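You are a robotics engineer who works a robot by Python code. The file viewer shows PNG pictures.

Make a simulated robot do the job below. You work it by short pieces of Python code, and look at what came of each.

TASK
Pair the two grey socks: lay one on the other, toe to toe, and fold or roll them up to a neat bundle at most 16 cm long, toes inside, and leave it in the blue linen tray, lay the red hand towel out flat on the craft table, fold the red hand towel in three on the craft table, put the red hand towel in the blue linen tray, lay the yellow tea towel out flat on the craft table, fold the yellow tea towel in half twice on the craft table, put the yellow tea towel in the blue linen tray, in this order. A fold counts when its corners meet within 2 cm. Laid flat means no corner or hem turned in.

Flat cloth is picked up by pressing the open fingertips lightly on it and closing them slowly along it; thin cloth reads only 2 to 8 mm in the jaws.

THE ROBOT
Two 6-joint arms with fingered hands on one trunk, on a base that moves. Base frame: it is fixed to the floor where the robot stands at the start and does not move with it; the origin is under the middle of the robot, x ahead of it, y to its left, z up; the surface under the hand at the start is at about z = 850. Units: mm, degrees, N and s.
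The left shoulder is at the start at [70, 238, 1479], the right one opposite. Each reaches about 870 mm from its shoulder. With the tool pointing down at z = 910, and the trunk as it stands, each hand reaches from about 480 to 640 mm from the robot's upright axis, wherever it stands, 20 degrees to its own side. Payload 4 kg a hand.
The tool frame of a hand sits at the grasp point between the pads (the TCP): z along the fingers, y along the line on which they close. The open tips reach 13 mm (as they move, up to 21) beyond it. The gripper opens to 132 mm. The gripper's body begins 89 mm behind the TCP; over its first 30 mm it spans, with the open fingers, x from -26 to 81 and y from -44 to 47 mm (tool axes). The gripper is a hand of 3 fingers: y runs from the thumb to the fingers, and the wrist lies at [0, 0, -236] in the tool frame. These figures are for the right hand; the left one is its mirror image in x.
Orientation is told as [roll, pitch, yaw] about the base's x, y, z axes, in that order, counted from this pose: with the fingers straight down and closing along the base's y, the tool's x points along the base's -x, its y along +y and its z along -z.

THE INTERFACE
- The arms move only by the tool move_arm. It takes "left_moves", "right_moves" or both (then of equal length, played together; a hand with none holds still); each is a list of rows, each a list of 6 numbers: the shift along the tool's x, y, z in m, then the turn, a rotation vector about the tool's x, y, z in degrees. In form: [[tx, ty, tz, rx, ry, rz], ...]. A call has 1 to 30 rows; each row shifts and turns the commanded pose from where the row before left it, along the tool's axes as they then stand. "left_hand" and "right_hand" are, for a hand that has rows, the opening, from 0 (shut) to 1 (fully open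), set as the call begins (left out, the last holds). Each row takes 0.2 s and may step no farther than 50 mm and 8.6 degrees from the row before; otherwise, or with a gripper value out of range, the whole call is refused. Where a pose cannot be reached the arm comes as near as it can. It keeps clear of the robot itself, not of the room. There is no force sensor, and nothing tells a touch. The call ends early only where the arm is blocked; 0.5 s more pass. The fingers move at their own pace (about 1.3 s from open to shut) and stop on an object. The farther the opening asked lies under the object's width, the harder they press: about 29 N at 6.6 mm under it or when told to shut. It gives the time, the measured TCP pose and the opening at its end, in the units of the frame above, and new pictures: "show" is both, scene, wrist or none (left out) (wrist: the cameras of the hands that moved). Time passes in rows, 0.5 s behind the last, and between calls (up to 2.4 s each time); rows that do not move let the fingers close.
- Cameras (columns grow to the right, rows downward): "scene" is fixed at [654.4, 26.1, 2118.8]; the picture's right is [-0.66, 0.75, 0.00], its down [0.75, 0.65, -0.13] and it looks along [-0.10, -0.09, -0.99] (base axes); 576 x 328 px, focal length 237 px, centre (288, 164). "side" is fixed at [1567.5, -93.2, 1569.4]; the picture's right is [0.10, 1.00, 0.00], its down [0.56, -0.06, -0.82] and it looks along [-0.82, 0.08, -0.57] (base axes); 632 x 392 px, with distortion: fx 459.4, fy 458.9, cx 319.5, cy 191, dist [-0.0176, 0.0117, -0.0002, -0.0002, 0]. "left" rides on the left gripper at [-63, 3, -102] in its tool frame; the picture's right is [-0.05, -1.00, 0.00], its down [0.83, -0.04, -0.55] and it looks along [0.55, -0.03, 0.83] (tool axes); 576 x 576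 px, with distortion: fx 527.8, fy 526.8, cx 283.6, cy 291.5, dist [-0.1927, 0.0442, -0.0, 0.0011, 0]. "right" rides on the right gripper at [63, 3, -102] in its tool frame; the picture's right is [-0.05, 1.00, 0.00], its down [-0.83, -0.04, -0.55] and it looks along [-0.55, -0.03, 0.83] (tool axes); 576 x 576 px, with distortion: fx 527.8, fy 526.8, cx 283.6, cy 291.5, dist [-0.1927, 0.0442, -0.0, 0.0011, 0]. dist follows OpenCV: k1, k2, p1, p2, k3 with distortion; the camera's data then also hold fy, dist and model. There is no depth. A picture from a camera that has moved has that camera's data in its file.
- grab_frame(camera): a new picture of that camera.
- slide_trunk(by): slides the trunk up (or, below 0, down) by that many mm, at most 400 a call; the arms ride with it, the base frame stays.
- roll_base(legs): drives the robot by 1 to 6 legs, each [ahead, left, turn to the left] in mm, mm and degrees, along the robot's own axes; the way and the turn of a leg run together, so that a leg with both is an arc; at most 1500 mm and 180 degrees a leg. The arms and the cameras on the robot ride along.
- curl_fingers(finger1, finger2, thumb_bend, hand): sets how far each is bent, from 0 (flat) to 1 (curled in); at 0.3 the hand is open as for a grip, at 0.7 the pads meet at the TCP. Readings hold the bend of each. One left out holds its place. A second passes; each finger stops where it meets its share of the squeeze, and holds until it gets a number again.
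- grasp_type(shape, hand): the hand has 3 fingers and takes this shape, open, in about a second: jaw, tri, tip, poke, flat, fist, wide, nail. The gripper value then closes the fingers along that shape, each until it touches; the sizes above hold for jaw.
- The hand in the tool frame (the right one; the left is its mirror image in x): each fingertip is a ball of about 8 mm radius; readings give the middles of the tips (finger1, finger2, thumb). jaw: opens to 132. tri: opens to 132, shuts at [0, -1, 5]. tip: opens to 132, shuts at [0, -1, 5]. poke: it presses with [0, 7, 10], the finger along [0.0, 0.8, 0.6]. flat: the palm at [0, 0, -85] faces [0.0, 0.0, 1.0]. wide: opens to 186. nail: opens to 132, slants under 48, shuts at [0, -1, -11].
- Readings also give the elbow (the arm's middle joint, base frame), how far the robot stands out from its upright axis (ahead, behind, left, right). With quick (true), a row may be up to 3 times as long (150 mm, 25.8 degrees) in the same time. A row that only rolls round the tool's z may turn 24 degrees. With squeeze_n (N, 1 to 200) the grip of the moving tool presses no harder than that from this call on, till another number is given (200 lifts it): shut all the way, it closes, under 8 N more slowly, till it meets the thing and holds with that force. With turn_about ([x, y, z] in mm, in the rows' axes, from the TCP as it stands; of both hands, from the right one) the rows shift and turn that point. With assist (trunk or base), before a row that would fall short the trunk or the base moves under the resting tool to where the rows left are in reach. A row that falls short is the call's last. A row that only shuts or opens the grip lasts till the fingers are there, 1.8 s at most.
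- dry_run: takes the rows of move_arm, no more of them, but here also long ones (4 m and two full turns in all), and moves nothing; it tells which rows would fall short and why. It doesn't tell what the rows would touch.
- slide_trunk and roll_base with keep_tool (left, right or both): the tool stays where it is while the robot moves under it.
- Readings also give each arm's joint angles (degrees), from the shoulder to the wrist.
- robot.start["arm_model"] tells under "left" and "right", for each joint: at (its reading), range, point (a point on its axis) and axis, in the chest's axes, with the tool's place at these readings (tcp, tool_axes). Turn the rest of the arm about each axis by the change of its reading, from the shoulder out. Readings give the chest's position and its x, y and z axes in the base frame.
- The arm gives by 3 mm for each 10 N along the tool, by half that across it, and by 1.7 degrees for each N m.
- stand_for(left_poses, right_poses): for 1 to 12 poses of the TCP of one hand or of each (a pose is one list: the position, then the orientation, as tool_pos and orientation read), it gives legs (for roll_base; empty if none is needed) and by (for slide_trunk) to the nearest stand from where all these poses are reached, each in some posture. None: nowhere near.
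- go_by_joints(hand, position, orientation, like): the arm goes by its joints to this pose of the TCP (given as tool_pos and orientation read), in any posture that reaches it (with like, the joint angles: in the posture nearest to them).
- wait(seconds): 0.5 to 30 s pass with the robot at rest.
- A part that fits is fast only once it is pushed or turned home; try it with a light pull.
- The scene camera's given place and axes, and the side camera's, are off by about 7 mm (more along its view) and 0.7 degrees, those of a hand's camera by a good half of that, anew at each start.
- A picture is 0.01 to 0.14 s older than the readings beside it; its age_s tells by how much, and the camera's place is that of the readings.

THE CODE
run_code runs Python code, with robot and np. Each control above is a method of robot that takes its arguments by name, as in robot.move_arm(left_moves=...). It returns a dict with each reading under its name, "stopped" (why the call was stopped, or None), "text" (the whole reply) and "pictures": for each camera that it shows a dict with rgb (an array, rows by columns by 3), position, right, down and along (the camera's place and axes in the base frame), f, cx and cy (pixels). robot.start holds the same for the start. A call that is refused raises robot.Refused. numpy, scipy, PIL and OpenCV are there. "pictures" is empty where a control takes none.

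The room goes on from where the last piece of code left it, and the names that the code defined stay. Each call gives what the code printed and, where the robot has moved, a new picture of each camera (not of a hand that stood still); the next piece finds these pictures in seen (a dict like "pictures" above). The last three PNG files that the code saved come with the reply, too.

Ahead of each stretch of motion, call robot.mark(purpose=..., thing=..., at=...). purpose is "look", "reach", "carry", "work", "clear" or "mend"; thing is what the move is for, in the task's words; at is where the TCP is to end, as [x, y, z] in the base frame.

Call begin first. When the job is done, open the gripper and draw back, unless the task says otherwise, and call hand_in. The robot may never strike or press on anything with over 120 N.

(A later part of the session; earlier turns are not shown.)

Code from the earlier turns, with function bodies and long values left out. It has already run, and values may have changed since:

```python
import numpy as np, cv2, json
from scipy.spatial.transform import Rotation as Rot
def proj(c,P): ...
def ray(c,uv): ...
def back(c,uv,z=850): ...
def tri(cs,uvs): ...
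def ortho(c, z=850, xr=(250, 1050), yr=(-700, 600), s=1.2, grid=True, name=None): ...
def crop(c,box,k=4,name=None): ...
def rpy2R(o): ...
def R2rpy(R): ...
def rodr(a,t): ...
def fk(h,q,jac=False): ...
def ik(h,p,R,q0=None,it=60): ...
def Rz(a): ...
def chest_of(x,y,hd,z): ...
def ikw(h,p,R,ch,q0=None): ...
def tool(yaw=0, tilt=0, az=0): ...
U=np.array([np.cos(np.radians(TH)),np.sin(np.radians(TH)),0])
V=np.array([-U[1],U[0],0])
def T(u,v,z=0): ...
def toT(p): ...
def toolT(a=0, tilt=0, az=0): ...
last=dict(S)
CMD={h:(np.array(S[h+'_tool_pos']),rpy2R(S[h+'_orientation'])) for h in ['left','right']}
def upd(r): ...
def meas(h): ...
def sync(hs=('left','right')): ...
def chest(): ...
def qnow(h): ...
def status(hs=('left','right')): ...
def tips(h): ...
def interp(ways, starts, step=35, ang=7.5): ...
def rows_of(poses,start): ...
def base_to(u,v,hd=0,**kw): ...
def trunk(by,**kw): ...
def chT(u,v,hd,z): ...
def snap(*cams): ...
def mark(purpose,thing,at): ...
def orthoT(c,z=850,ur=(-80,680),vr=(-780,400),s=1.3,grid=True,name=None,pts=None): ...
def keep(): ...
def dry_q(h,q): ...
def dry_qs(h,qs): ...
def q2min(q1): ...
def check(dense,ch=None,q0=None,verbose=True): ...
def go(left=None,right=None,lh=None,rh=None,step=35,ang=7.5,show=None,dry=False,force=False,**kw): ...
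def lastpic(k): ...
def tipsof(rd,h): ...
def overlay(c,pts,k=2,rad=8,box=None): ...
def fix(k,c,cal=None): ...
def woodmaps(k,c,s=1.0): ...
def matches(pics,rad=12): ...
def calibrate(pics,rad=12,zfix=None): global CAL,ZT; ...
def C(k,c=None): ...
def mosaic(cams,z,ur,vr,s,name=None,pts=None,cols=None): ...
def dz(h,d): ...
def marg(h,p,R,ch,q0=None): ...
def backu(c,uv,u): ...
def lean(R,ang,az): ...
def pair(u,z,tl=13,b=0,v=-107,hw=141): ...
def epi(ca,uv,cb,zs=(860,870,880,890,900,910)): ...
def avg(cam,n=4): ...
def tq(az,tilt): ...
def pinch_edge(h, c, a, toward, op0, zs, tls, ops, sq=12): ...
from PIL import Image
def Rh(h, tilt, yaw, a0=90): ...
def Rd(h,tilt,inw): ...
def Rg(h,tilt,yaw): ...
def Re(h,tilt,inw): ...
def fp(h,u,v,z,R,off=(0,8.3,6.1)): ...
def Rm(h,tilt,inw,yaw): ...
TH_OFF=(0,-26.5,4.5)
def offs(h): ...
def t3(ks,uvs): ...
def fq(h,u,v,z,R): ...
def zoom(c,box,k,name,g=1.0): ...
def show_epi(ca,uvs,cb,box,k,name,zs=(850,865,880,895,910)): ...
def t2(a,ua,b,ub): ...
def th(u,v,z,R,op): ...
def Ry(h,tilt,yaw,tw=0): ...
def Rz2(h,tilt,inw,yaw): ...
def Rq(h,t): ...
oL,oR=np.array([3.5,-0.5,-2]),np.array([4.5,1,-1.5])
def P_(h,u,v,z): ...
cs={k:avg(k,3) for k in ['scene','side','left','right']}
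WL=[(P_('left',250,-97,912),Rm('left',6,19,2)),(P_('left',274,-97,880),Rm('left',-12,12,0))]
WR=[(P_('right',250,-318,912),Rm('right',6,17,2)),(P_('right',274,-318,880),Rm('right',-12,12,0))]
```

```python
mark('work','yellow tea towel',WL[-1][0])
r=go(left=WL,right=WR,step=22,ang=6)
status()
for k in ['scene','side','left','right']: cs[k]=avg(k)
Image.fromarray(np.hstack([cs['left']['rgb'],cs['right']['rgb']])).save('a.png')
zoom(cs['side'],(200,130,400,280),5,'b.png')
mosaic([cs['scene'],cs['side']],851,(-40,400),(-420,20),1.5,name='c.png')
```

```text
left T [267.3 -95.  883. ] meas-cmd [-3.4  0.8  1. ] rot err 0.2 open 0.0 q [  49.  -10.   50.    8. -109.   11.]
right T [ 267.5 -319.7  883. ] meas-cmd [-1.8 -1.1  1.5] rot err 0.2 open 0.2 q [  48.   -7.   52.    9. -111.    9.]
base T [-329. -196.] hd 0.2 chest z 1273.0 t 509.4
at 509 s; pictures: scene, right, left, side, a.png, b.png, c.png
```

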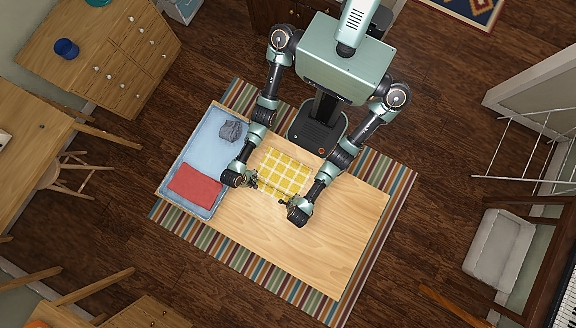

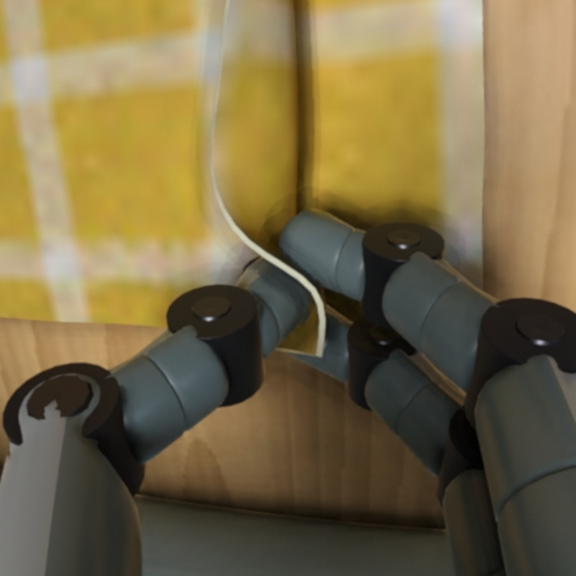

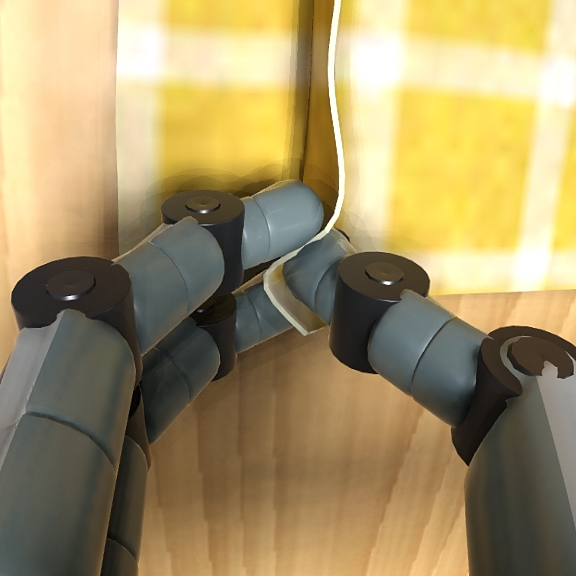

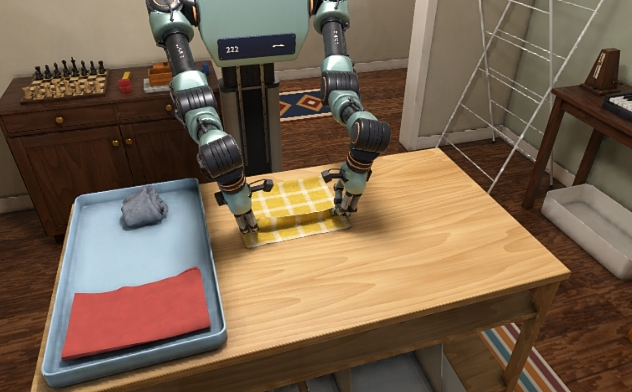

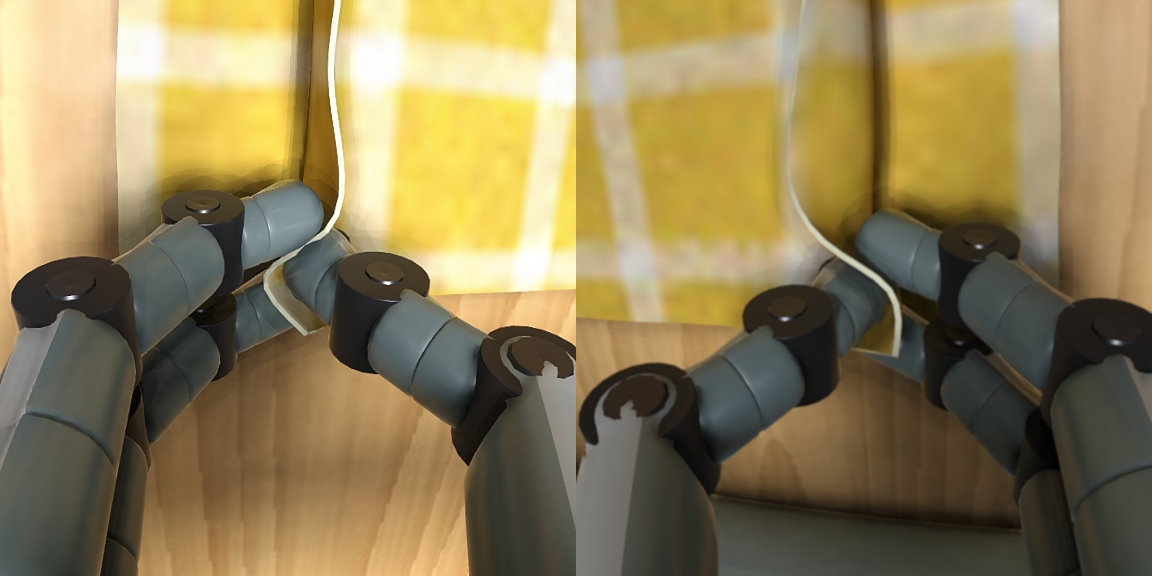

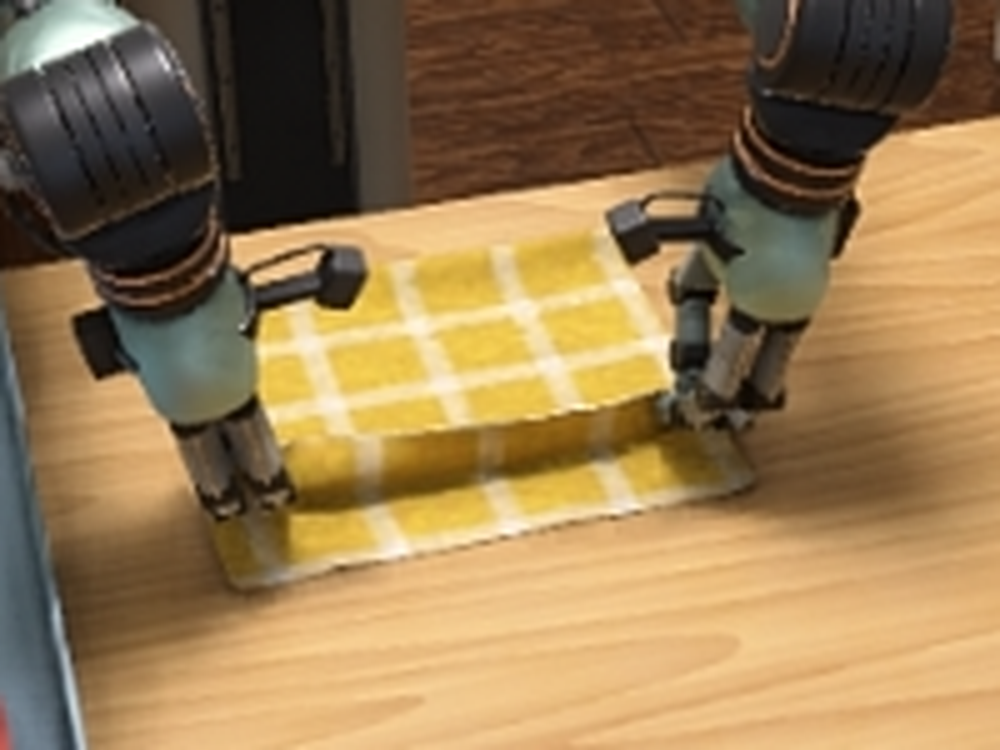

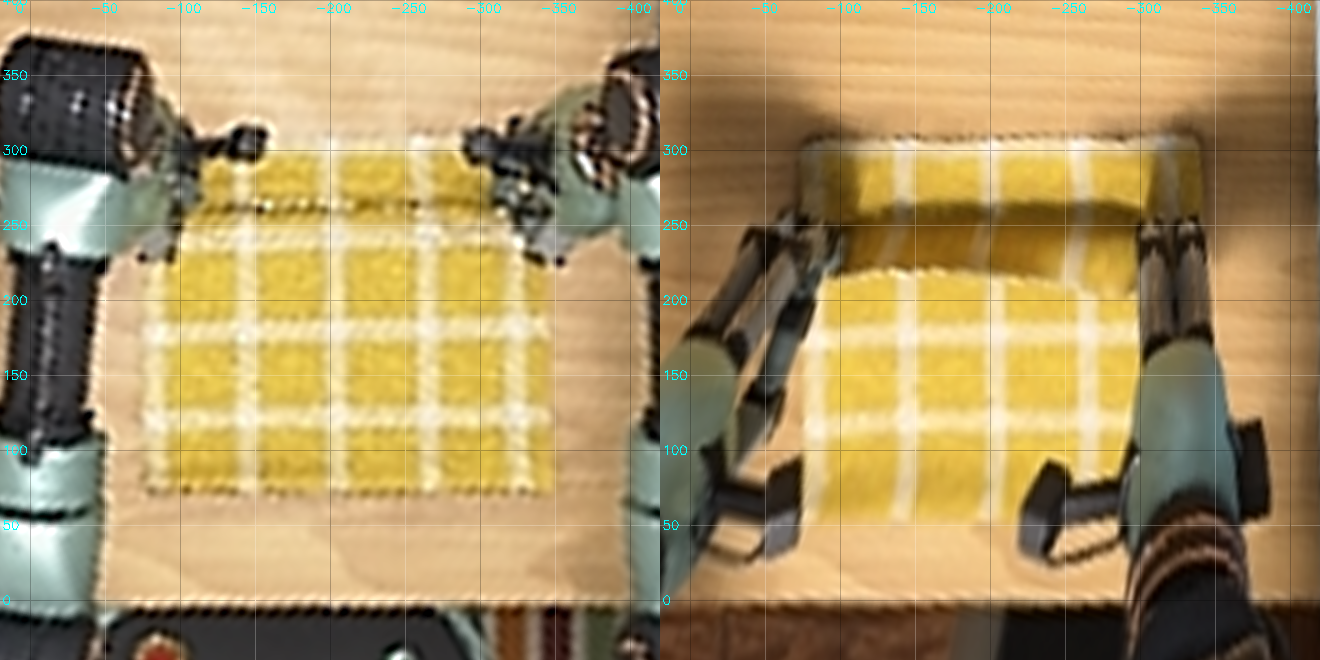

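```python
def rel(h,du,dv,dz,R=None):
    return (CMD[h][0]+U*du+V*dv+np.array([0,0,dz]),CMD[h][1] if R is None else R)
WL=[rel('left',13,0.5,-12,Rm('left',-15,11,0))]
WR=[rel('right',13,2.5,-12,Rm('right',-15,11,0))]
mark('work','yellow tea towel',WL[-1][0])
r=go(left=WL,right=WR,step=10,ang=6)
status()
for k in ['scene','side','left','right']: cs[k]=avg(k)
Image.fromarray(np.hstack([cs['left']['rgb'],cs['right']['rgb']])).save('a.png')
zoom(cs['side'],(200,130,400,280),5,'b.png')
mosaic([cs['scene'],cs['side']],851,(-40,400),(-420,20),1.5,name='c.png')
print(toT(tips('left')).round(1),toT(tips('right')).round(1))
```

```text
left T [281.9 -95.9 870. ] meas-cmd [-1.6 -0.2  0. ] rot err 0.3 open 0.0 q [  59.   -9.   28.    9. -101.   10.]
right T [ 279.6 -317.6  872.8] meas-cmd [-2.6 -1.7  3.3] rot err 0.4 open 0.2 q [  56.   -6.   35.    9. -104.    9.]
base T [-329. -196.] hd 0.2 chest z 1273.0 t 510.3
[[ 283.3 -108.6  867.2]
 [ 283.3  -84.9  862.8]
 [ 275.1  -96.6  867.5]] [[ 282.5 -304.4  869.4]
 [ 278.5 -329.2  865.9]
 [ 272.8 -317.   871.7]]
at 511 s; pictures: scene, right, left, side, a.png, b.png, c.png
```

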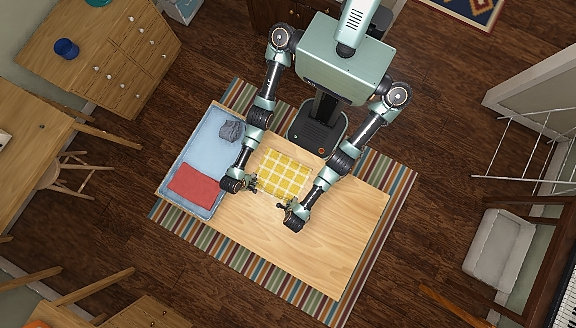

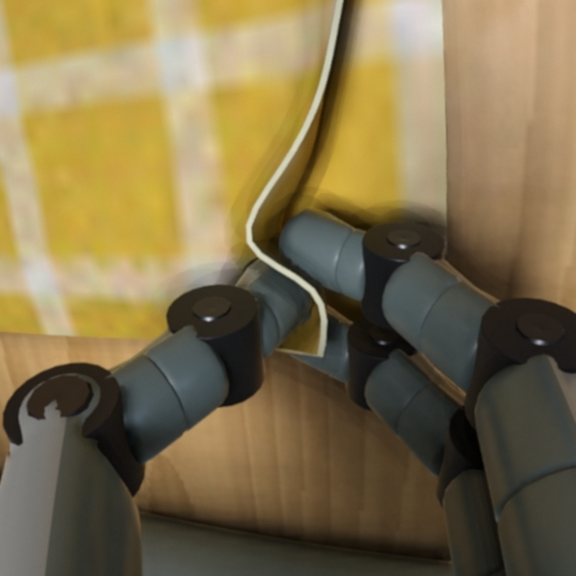

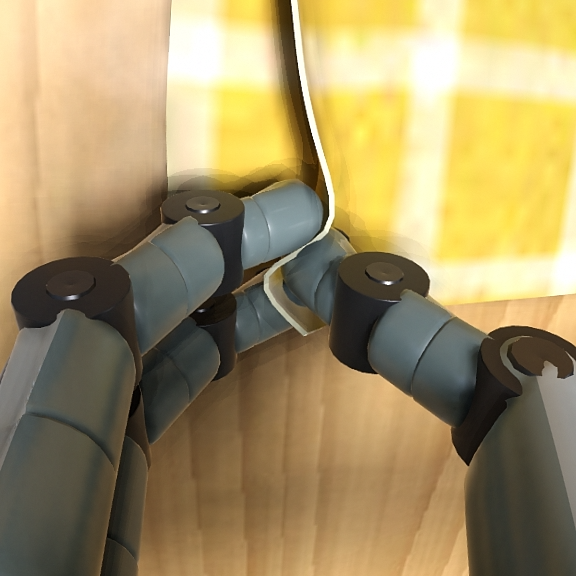

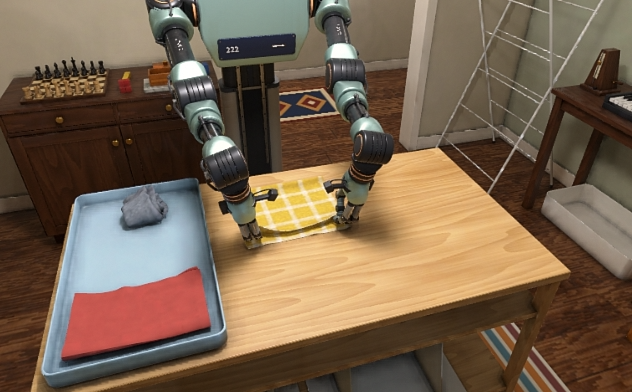

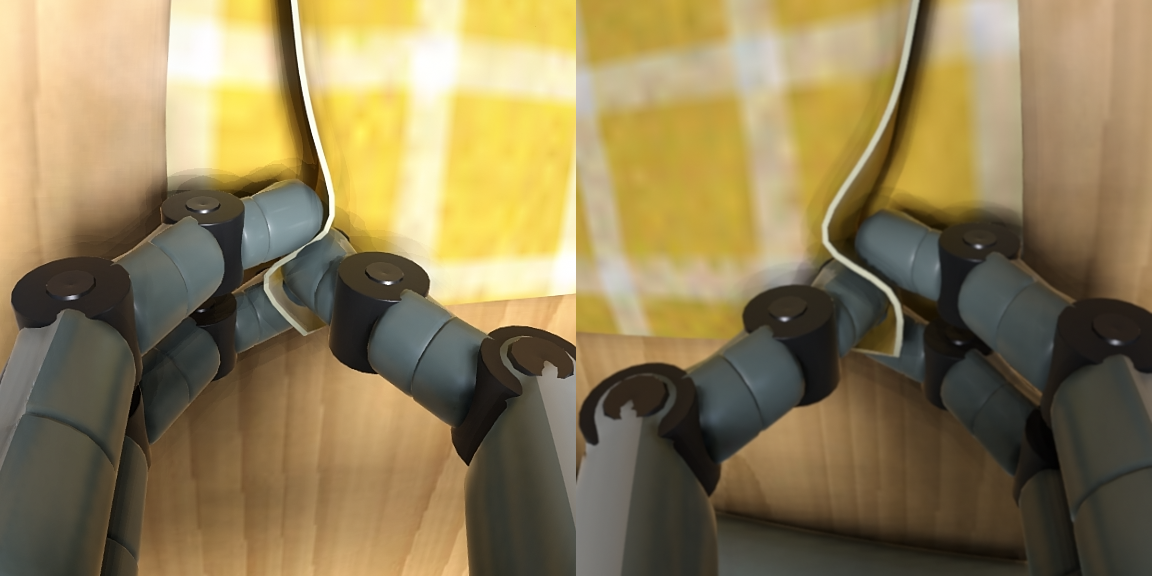

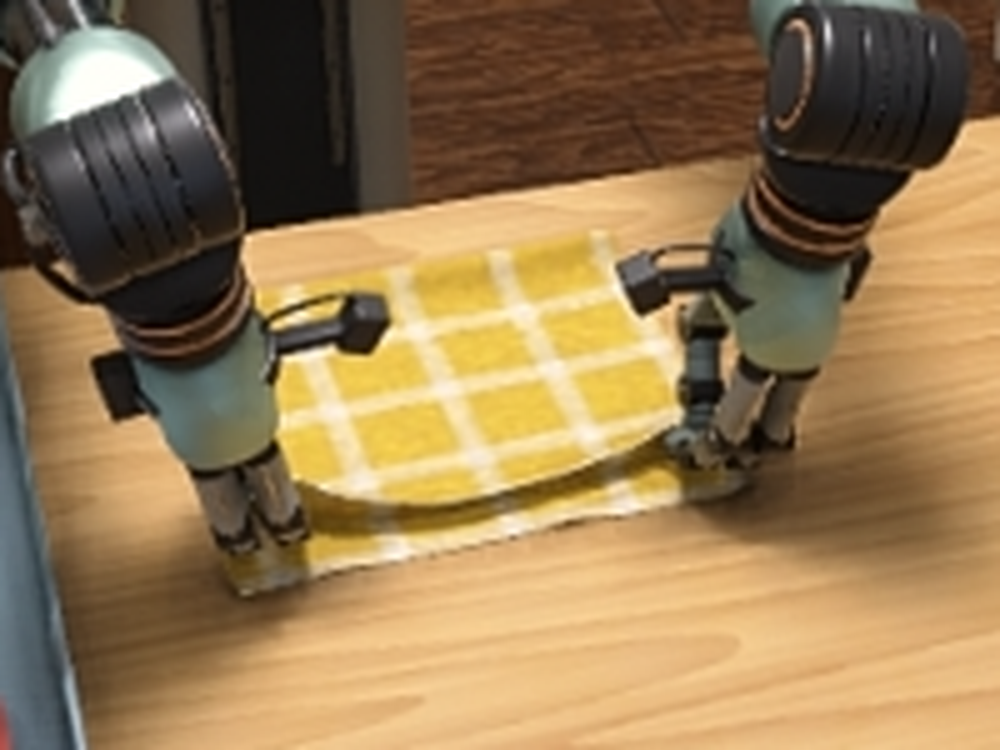

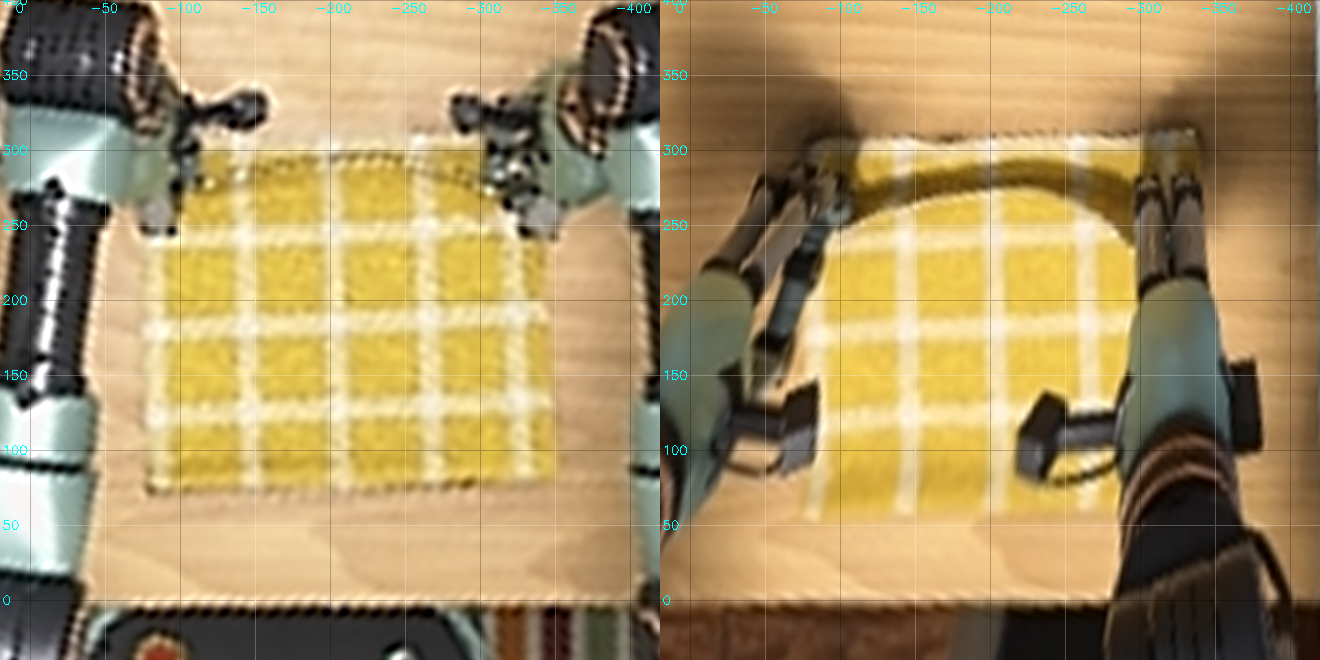

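```python
WL=[rel('left',0,0,3),rel('left',0,0,14,Rm('left',-13,11,0)),rel('left',0,3,42,Rm('left',-8,11,0)),rel('left',-8,12,75,Rm('left',0,12,0))]
WR=[rel('right',0,0,1),rel('right',0,0,12,Rm('right',-13,11,0)),rel('right',0,-3,40,Rm('right',-8,11,0)),rel('right',-8,-12,73,Rm('right',0,12,0))]
mark('clear','yellow tea towel',WL[-1][0])
r=go(left=WL,right=WR,lh=0.2,rh=0.2,step=[10,11,15,20],ang=6)
status()
for k in ['scene','side','left','right']: cs[k]=avg(k)
zoom(cs['side'],(200,130,400,280),5,'b.png')
mosaic([cs['scene'],cs['side'],cs['left'],cs['right']],853,(20,380),(-400,-20),1.7,name='c.png',cols=2)
```

```text
left 6 rows; bad [(5, 9)] qmin [  42.  -11.   35.    4. -115.    9.] qmax [  56.  -10.   76.    8. -105.   11.]
right 6 rows; bad [(4, 5), (5, 13)] qmin [  41.   -7.   39.    8. -115.    8.] qmax [  54.   -6.   78.    9. -107.    9.]
right hand would fall short: row 6 (row 6: joint 5 at its end (1 is at the shoulder); short by 11.0 mm and 2.0 degrees; the last pose is in reach with the trunk moved by 50.0 mm; with assist the robot looks for a place from which the rows are in reach)
left fingertips at the last pose, as now bent (base frame): [[659.0, 42.0, 944.0], [655.0, 66.0, 939.0], [648.0, 52.0, 942.0]]
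right fingertips at the last pose, as now bent (base frame): [[705.0, -173.0, 942.0], [707.0, -197.0, 937.0], [698.0, -187.0, 942.0]]
Traceback (most recent call last):
  File "code199", line 4, in <module>
    r=go(left=WL,right=WR,lh=0.2,rh=0.2,step=[10,11,15,20],ang=6)
  File "code11", line 24, in go
    raise RuntimeError('dry run falls short; nothing moved')
RuntimeError: dry run falls short; nothing moved
at 511 s; pictures: scene, side
```

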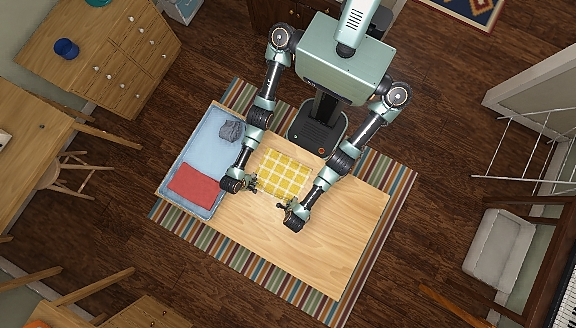

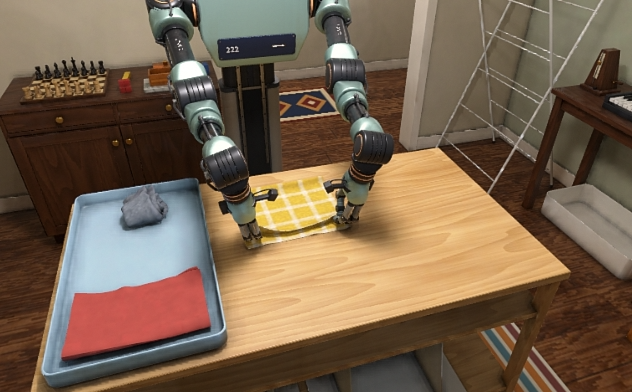

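```python
WL=[rel('left',0,0,3),rel('left',0,0,14,Rm('left',-12,11,0)),rel('left',2,3,42,Rm('left',-3,11,0)),rel('left',2,12,72,Rm('left',9,12,0))]
WR=[rel('right',0,0,1),rel('right',0,0,12,Rm('right',-12,11,0)),rel('right',2,-3,40,Rm('right',-3,11,0)),rel('right',2,-12,70,Rm('right',9,12,0))]
mark('clear','yellow tea towel',WL[-1][0])
r=go(left=WL,right=WR,lh=0.2,rh=0.2,step=[10,11,15,20],ang=6.5)
status()
for k in ['scene','side','left','right']: cs[k]=avg(k)
zoom(cs['side'],(200,130,400,280),5,'b.png')
mosaic([cs['scene'],cs['side'],cs['left'],cs['right']],853,(20,380),(-400,-20),1.7,name='c.png',cols=2)
```

```text
left T [282.3 -83.7 945. ] meas-cmd [-3.2 -0.4  3. ] rot err 0.2 open 26.2 q [  38.  -12.   82.    2. -110.    6.]
right T [ 281.1 -329.5  942.9] meas-cmd [-3.1 -1.7  3.4] rot err 0.4 open 27.4 q [  37.   -8.   84.    5. -110.    6.]
base T [-329. -196.] hd 0.2 chest z 1273.0 t 512.9
at 513 s; pictures: scene, right, left, side, b.png, c.png
```

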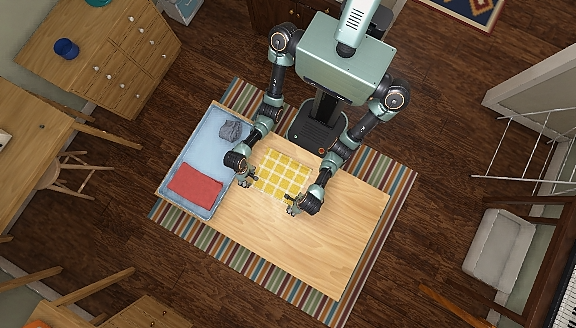

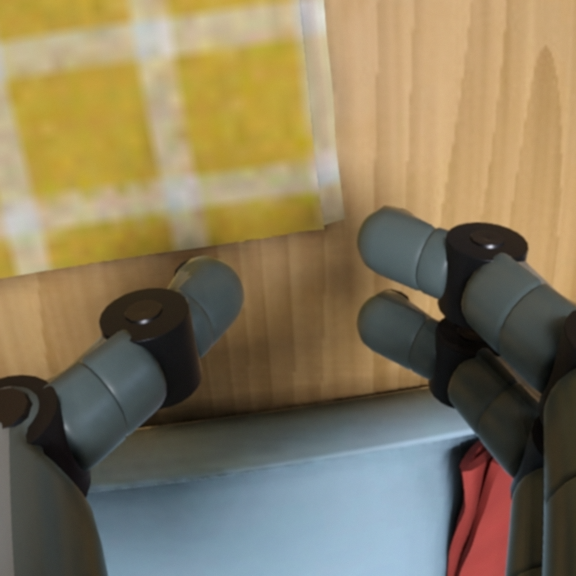

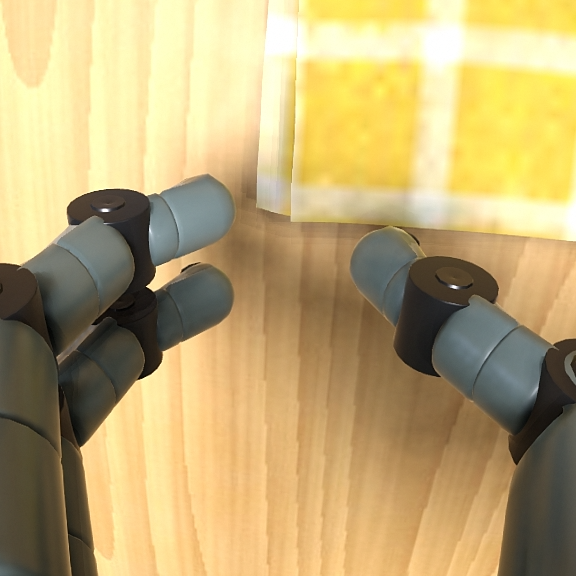

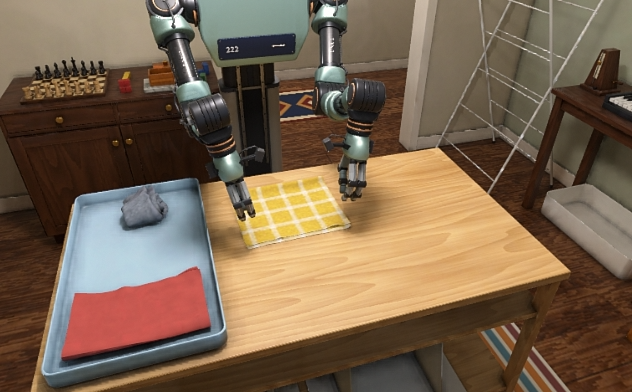

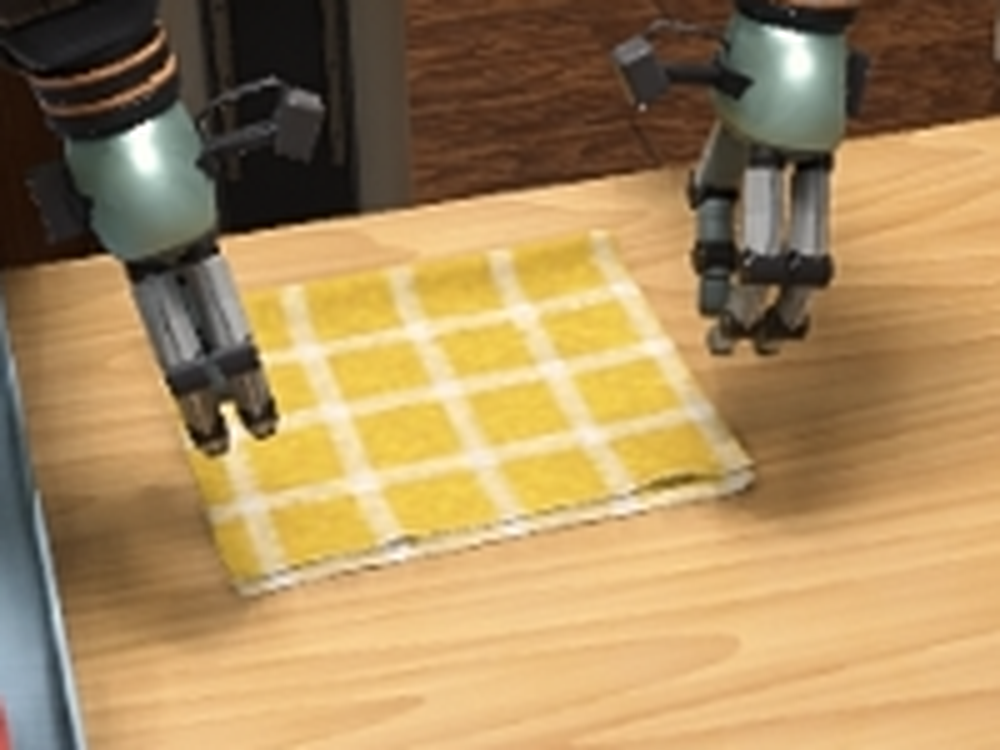

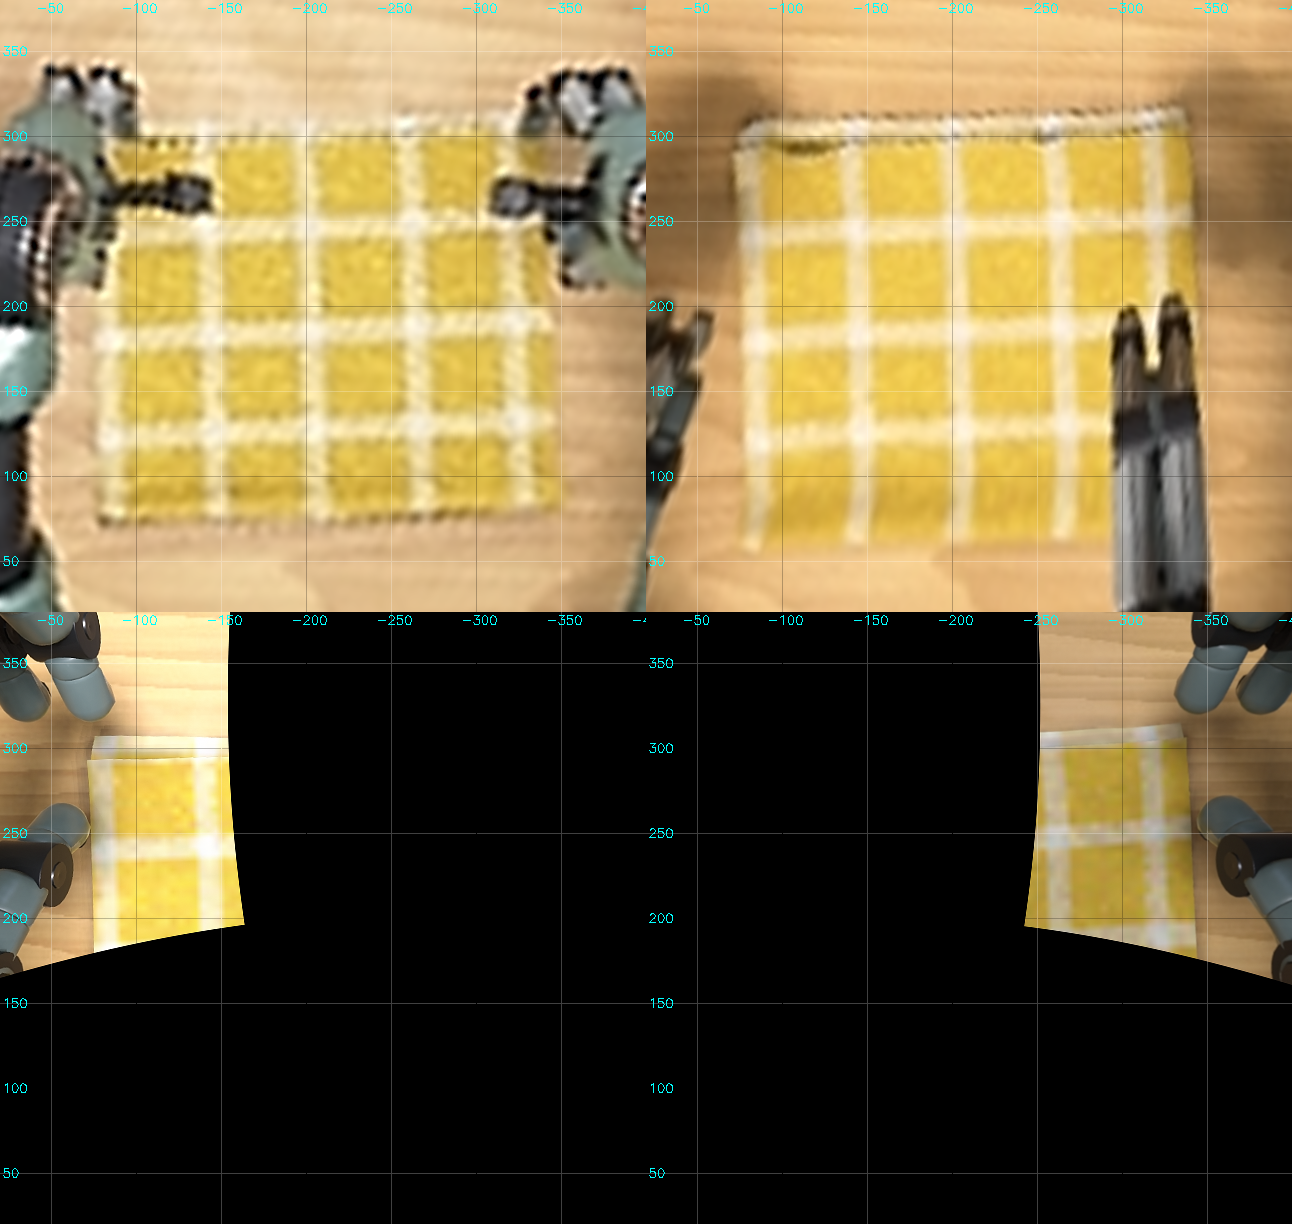

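```python
def Rv(a): return toolT(a,0,0)
for h,s in (('left',1),('right',-1)):
  for bu,dv,cz in [(-450,0,1273),(-470,0,1273),(-430,60,1273),(-430,100,1273),(-400,140,1273),(-430,100,1310),(-380,170,1310),(-450,60,1273),(-450,100,1273)]:
    ch=chT(bu,-209-s*dv,0,cz)
    a=marg(h,T(193,-209,848),Rv(-45),ch); b=marg(h,T(158,-209,848),Rv(45),ch); c=marg(h,T(193,-209,900),Rv(-45),ch); d=marg(h,T(158,-209,910),Rv(45),ch)
    print(h,bu,dv,cz,a,b,(c['e'],c['body']),(d['e'],d['body'],d['q'][4]))
```

```text
left -450 0 1273 {'e': 36.9, 'body': -0.8, 'q': [61.0, -22.0, 20.0, -10.0, -83.0, -24.0]} {'e': 20.3, 'body': -4.4, 'q': [48.0, -23.0, 42.0, -16.0, -93.0, 63.0]} (0.1, -1.8) (40.2, -4.3, -103.0)
left -470 0 1273 {'e': 31.5, 'body': 0.6, 'q': [71.0, -20.0, 3.0, -7.0, -75.0, -22.0]} {'e': 0.0, 'body': -2.3, 'q': [58.0, -23.0, 26.0, -12.0, -86.0, 65.0]} (19.3, -0.2) (17.2, -2.9, -98.0)
left -430 60 1273 {'e': 0.0, 'body': -0.3, 'q': [47.0, -19.0, 46.0, -13.0, -95.0, -32.0]} {'e': 0.1, 'body': -5.4, 'q': [38.0, -21.0, 62.0, -17.0, -101.0, 55.0]} (0.0, -1.1) (0.1, -6.1, -110.0)
left -430 100 1273 {'e': 0.0, 'body': 2.7, 'q': [45.0, -15.0, 52.0, -11.0, -98.0, -36.0]} {'e': 0.0, 'body': -1.8, 'q': [36.0, -17.0, 66.0, -14.0, -103.0, 52.0]} (0.0, 2.2) (0.0, -2.1, -112.0)
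left -400 140 1273 {'e': 0.0, 'body': 2.9, 'q': [36.0, -12.0, 67.0, -10.0, -104.0, -40.0]} {'e': 0.0, 'body': -1.2, 'q': [29.0, -14.0, 79.0, -13.0, -108.0, 48.0]} (0.0, 3.0) (13.1, -1.1, -115.0)
left -430 100 1310 {'e': 0.0, 'body': 3.5, 'q': [45.0, -14.0, 45.0, -10.0, -91.0, -35.0]} {'e': 0.0, 'body': -1.2, 'q': [36.0, -16.0, 61.0, -13.0, -97.0, 53.0]} (0.0, 2.5) (0.0, -2.1, -107.0)
left -380 170 1310 {'e': 0.1, 'body': 4.3, 'q': [30.0, -9.0, 71.0, -8.0, -102.0, -42.0]} {'e': 0.0, 'body': 0.8, 'q': [24.0, -10.0, 81.0, -10.0, -105.0, 47.0]} (0.0, 4.3) (0.0, 0.7, -115.0)
left -450 60 1273 {'e': 0.2, 'body': 2.6, 'q': [55.0, -17.0, 33.0, -10.0, -89.0, -31.0]} {'e': 0.2, 'body': -2.4, 'q': [43.0, -20.0, 53.0, -14.0, -98.0, 57.0]} (0.1, 1.5) (0.2, -3.3, -107.0)
left -450 100 1273 {'e': 0.0, 'body': 5.2, 'q': [51.0, -14.0, 41.0, -9.0, -93.0, -35.0]} {'e': 0.1, 'body': 0.9, 'q': [41.0, -16.0, 58.0, -12.0, -100.0, 53.0]} (0.0, 4.6) (0.1, 0.4, -110.0)
right -450 0 1273 {'e': 8.3, 'body': -0.5, 'q': [62.0, -22.0, 19.0, -10.0, -82.0, 66.0]} {'e': 17.2, 'body': -4.5, 'q': [48.0, -23.0, 43.0, -16.0, -93.0, -27.0]} (0.0, -1.6) (37.0, -4.3, -103.0)
right -470 0 1273 {'e': 28.4, 'body': 0.5, 'q': [61.0, -20.0, 22.0, -10.0, -84.0, 66.0]} {'e': 0.0, 'body': -2.3, 'q': [57.0, -23.0, 28.0, -12.0, -86.0, -25.0]} (14.6, -0.2) (14.1, -3.0, -99.0)
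right -430 60 1273 {'e': 0.0, 'body': -0.1, 'q': [47.0, -18.0, 47.0, -12.0, -95.0, 58.0]} {'e': 0.0, 'body': -5.1, 'q': [38.0, -21.0, 62.0, -17.0, -101.0, -35.0]} (0.0, -0.9) (0.0, -5.8, -110.0)
right -430 100 1273 {'e': 0.1, 'body': 3.0, 'q': [45.0, -15.0, 52.0, -10.0, -98.0, 54.0]} {'e': 0.0, 'body': -1.5, 'q': [36.0, -17.0, 66.0, -14.0, -103.0, -38.0]} (0.1, 2.5) (0.0, -1.7, -112.0)
right -400 140 1273 {'e': 0.0, 'body': 3.3, 'q': [36.0, -12.0, 68.0, -10.0, -104.0, 50.0]} {'e': 0.0, 'body': -0.8, 'q': [29.0, -14.0, 79.0, -12.0, -108.0, -42.0]} (0.0, 3.4) (13.9, -0.7, -115.0)
right -430 100 1310 {'e': 0.1, 'body': 3.7, 'q': [45.0, -14.0, 46.0, -10.0, -91.0, 55.0]} {'e': 0.0, 'body': -0.9, 'q': [35.0, -16.0, 61.0, -13.0, -97.0, -37.0]} (0.1, 2.8) (0.0, -1.7, -107.0)
right -380 170 1310 {'e': 0.0, 'body': 4.7, 'q': [30.0, -8.0, 71.0, -7.0, -102.0, 48.0]} {'e': 0.1, 'body': 1.2, 'q': [24.0, -10.0, 82.0, -9.0, -105.0, -44.0]} (0.0, 4.7) (0.3, 1.2, -115.0)
right -450 60 1273 {'e': 0.0, 'body': 2.8, 'q': [54.0, -17.0, 34.0, -10.0, -90.0, 59.0]} {'e': 0.0, 'body': -2.2, 'q': [43.0, -19.0, 54.0, -14.0, -98.0, -34.0]} (0.0, 1.8) (0.0, -3.0, -107.0)
right -450 100 1273 {'e': 0.0, 'body': 5.5, 'q': [51.0, -14.0, 42.0, -9.0, -93.0, 55.0]} {'e': 0.0, 'body': 1.2, 'q': [41.0, -15.0, 59.0, -12.0, -100.0, -37.0]} (0.0, 4.9) (0.0, 0.7, -110.0)
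at 513 s; pictures: none, as the robot has not moved
```

```python
mark('reach','yellow tea towel',T(193,-209,875))
base_to(-462,-94,0)
upd(robot.grasp_type(shape='wide',hand='right'))
print(last['right_fingertips'],last['right_opening'])
status()
```

```text
[[12.1, 100.1, -11.3], [-11.8, 98.6, -10.8], [-0.1, -98.9, -12.0]] 155.1
left T [146.3  12.4 944.9] meas-cmd [0.2 0.1 0.1] rot err 0.0 open 26.2 q [  39.  -11.   79.    3. -108.    7.]
right T [ 143.8 -233.6  942.2] meas-cmd [ 0.1 -0.2  0.1] rot err 0.0 open 155.1 q [  38.   -8.   80.    6. -109.    6.]
base T [-463.  -95.] hd -0.3 chest z 1270.6 t 515.8
at 516 s; pictures: scene, right, left, side
```

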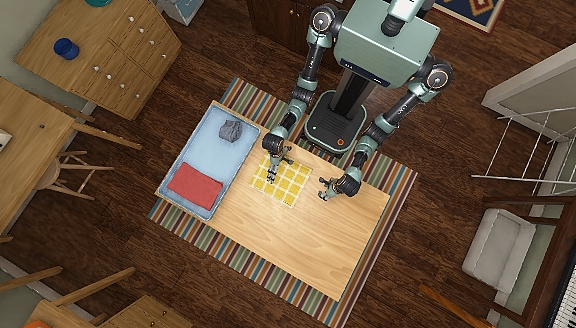

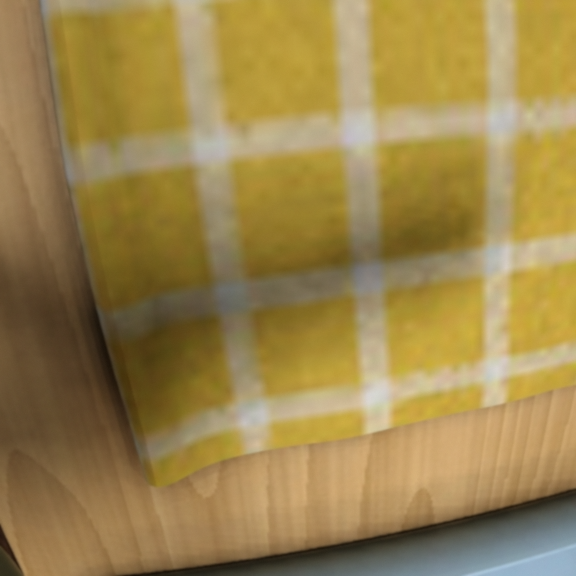

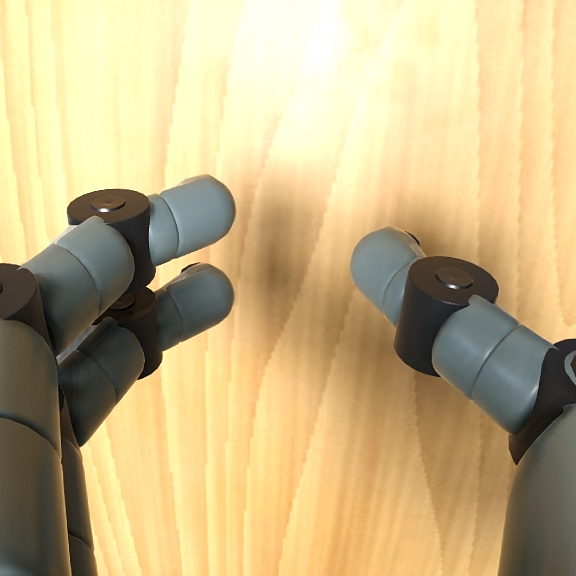

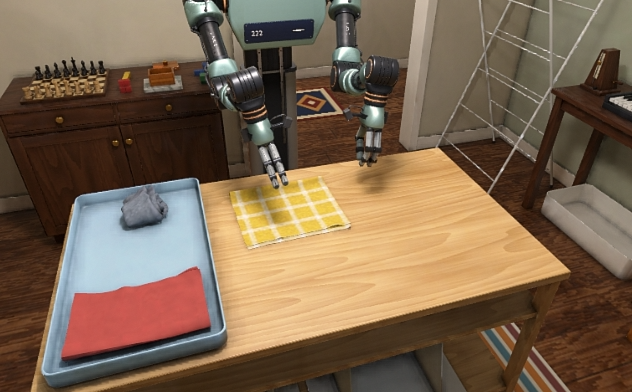

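```python
WR=[(T(190,-211,885),Rv(-40)),(T(194,-209,864),Rv(-46))]
r=go(right=WR,step=[30,12],ang=8,squeeze_n=40)
status(['right']); print(last['right_fingertips']); print(toT(tips('right')).round(1))
for k in ['scene','side','right']: cs[k]=avg(k)
mosaic([cs['scene'],cs['side']],853,(-20,400),(-420,0),1.5,name='c.png',pts=toT(tips('right')))
```

```text
right T [ 193.2 -207.4  864.7] meas-cmd [-1.2  1.4  0.7] rot err 0.5 open 185.1 q [ 60. -12.  26.  -6. -87.  56.]
base T [-463.  -95.] hd -0.3 chest z 1270.5 t 518.4
[[11.8, 101.8, -12.8], [-12.1, 101.7, -13.4], [-0.6, -102.1, -15.2]]
[[ 272.2 -272.6  878.1]
 [ 254.9 -289.1  878.5]
 [ 121.8 -134.3  879.4]]
at 518 s; pictures: scene, right, side, c.png
```

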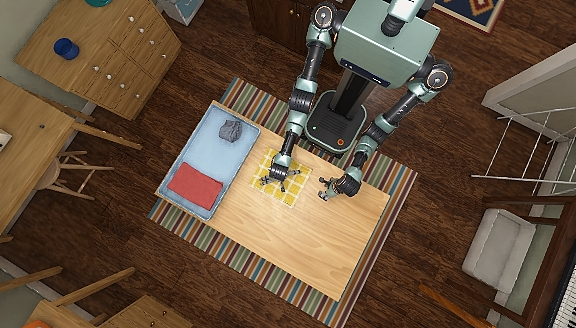

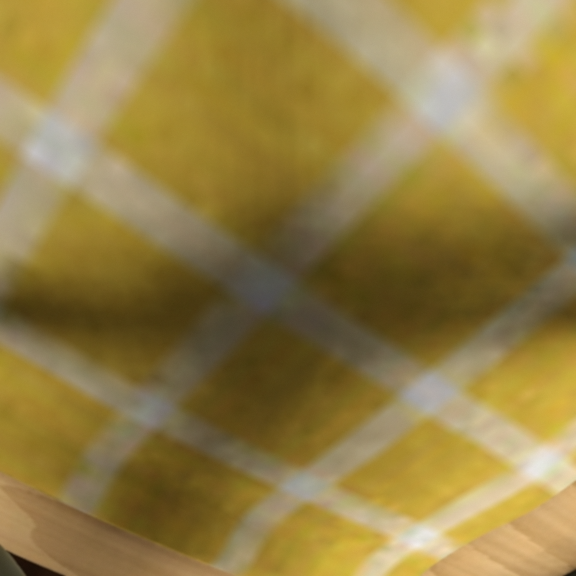

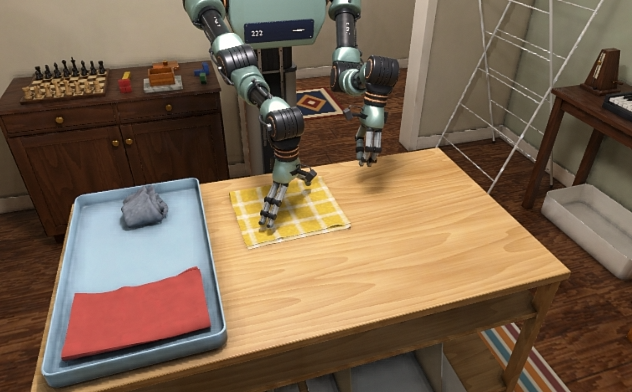

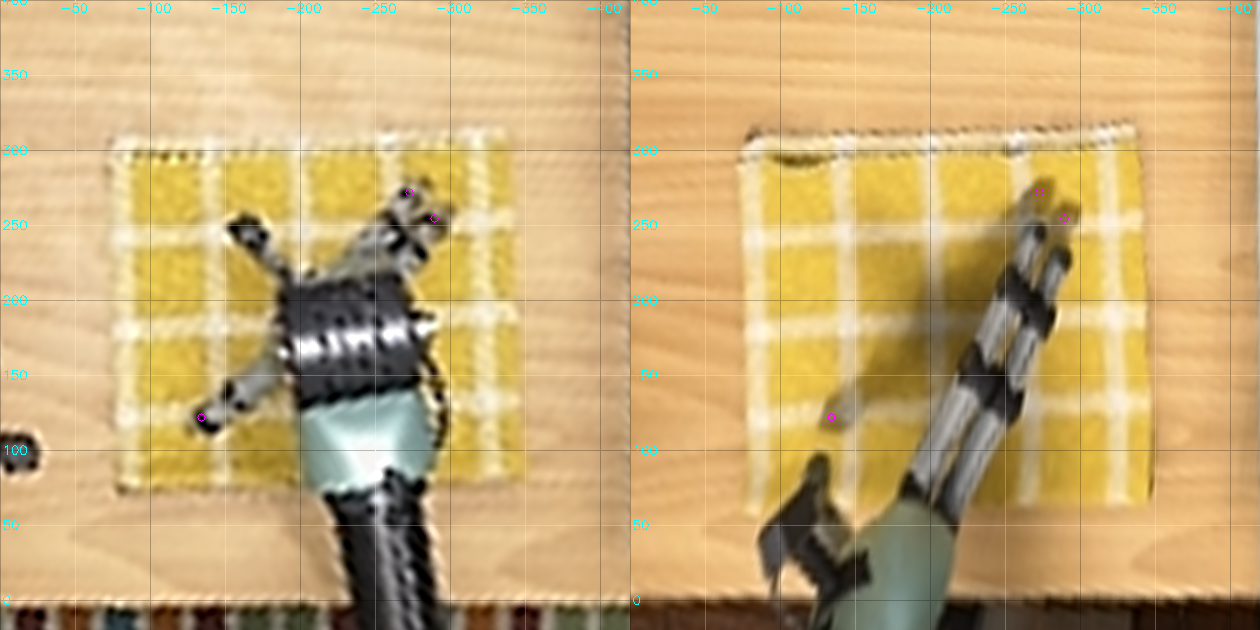

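```python
def Rs(a): return Rv(a)@Rot.from_euler('x',-0.5,degrees=True).as_matrix()
ft=np.array(last['right_fingertips']); print((ft@Rs(-46).T)[:,2])
W1=[(T(191,-209,846.5),Rs(-46))]
d=go(right=W1+[(T(189,-209,846.5),Rs(-11))],step=9,ang=6,dry=True)
```

```text
[13.68787393 14.28697843 14.30844196]
right 8 rows; bad [] qmin [ 54. -12.  33.  -7. -90.  20.] qmax [ 56. -12.  36.  -6. -89.  56.]
every row is in reach
right fingertips at the last pose, as now bent (base frame): [[702.0, -71.0, 860.0], [703.0, -95.0, 860.0], [498.0, -87.0, 860.0]]
at 518 s; pictures: scene, side
```

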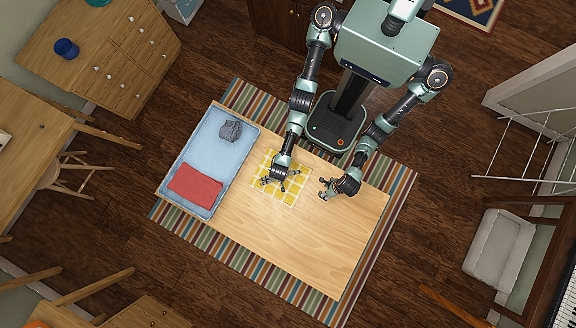

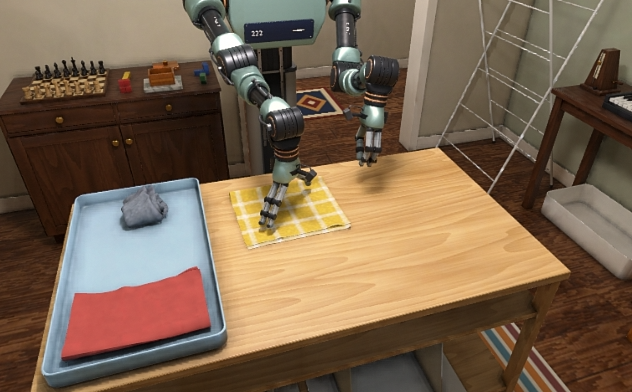

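```python
mark('work','yellow tea towel',T(150,-209,846.5))
r=go(right=W1,step=7,ang=6)
status(['right']); print(last['right_fingertips']); print(toT(tips('right')).round(1))
for k in ['side']: cs[k]=avg(k)
zoom(cs['side'],(200,130,400,280),5,'b.png')
```

```text
right T [ 190.9 -209.   847.3] meas-cmd [-0.1 -0.   0.8] rot err 0.5 open 185.1 q [ 60. -12.  24.  -6. -84.  57.]
base T [-463.  -95.] hd -0.3 chest z 1270.5 t 519.4
[[11.8, 101.8, -12.8], [-12.1, 101.7, -13.4], [-0.6, -102.1, -15.2]]
[[ 269.9 -274.1  860.7]
 [ 252.6 -290.6  861.1]
 [ 119.5 -135.9  862. ]]
at 519 s; pictures: scene, right, side, b.png
```

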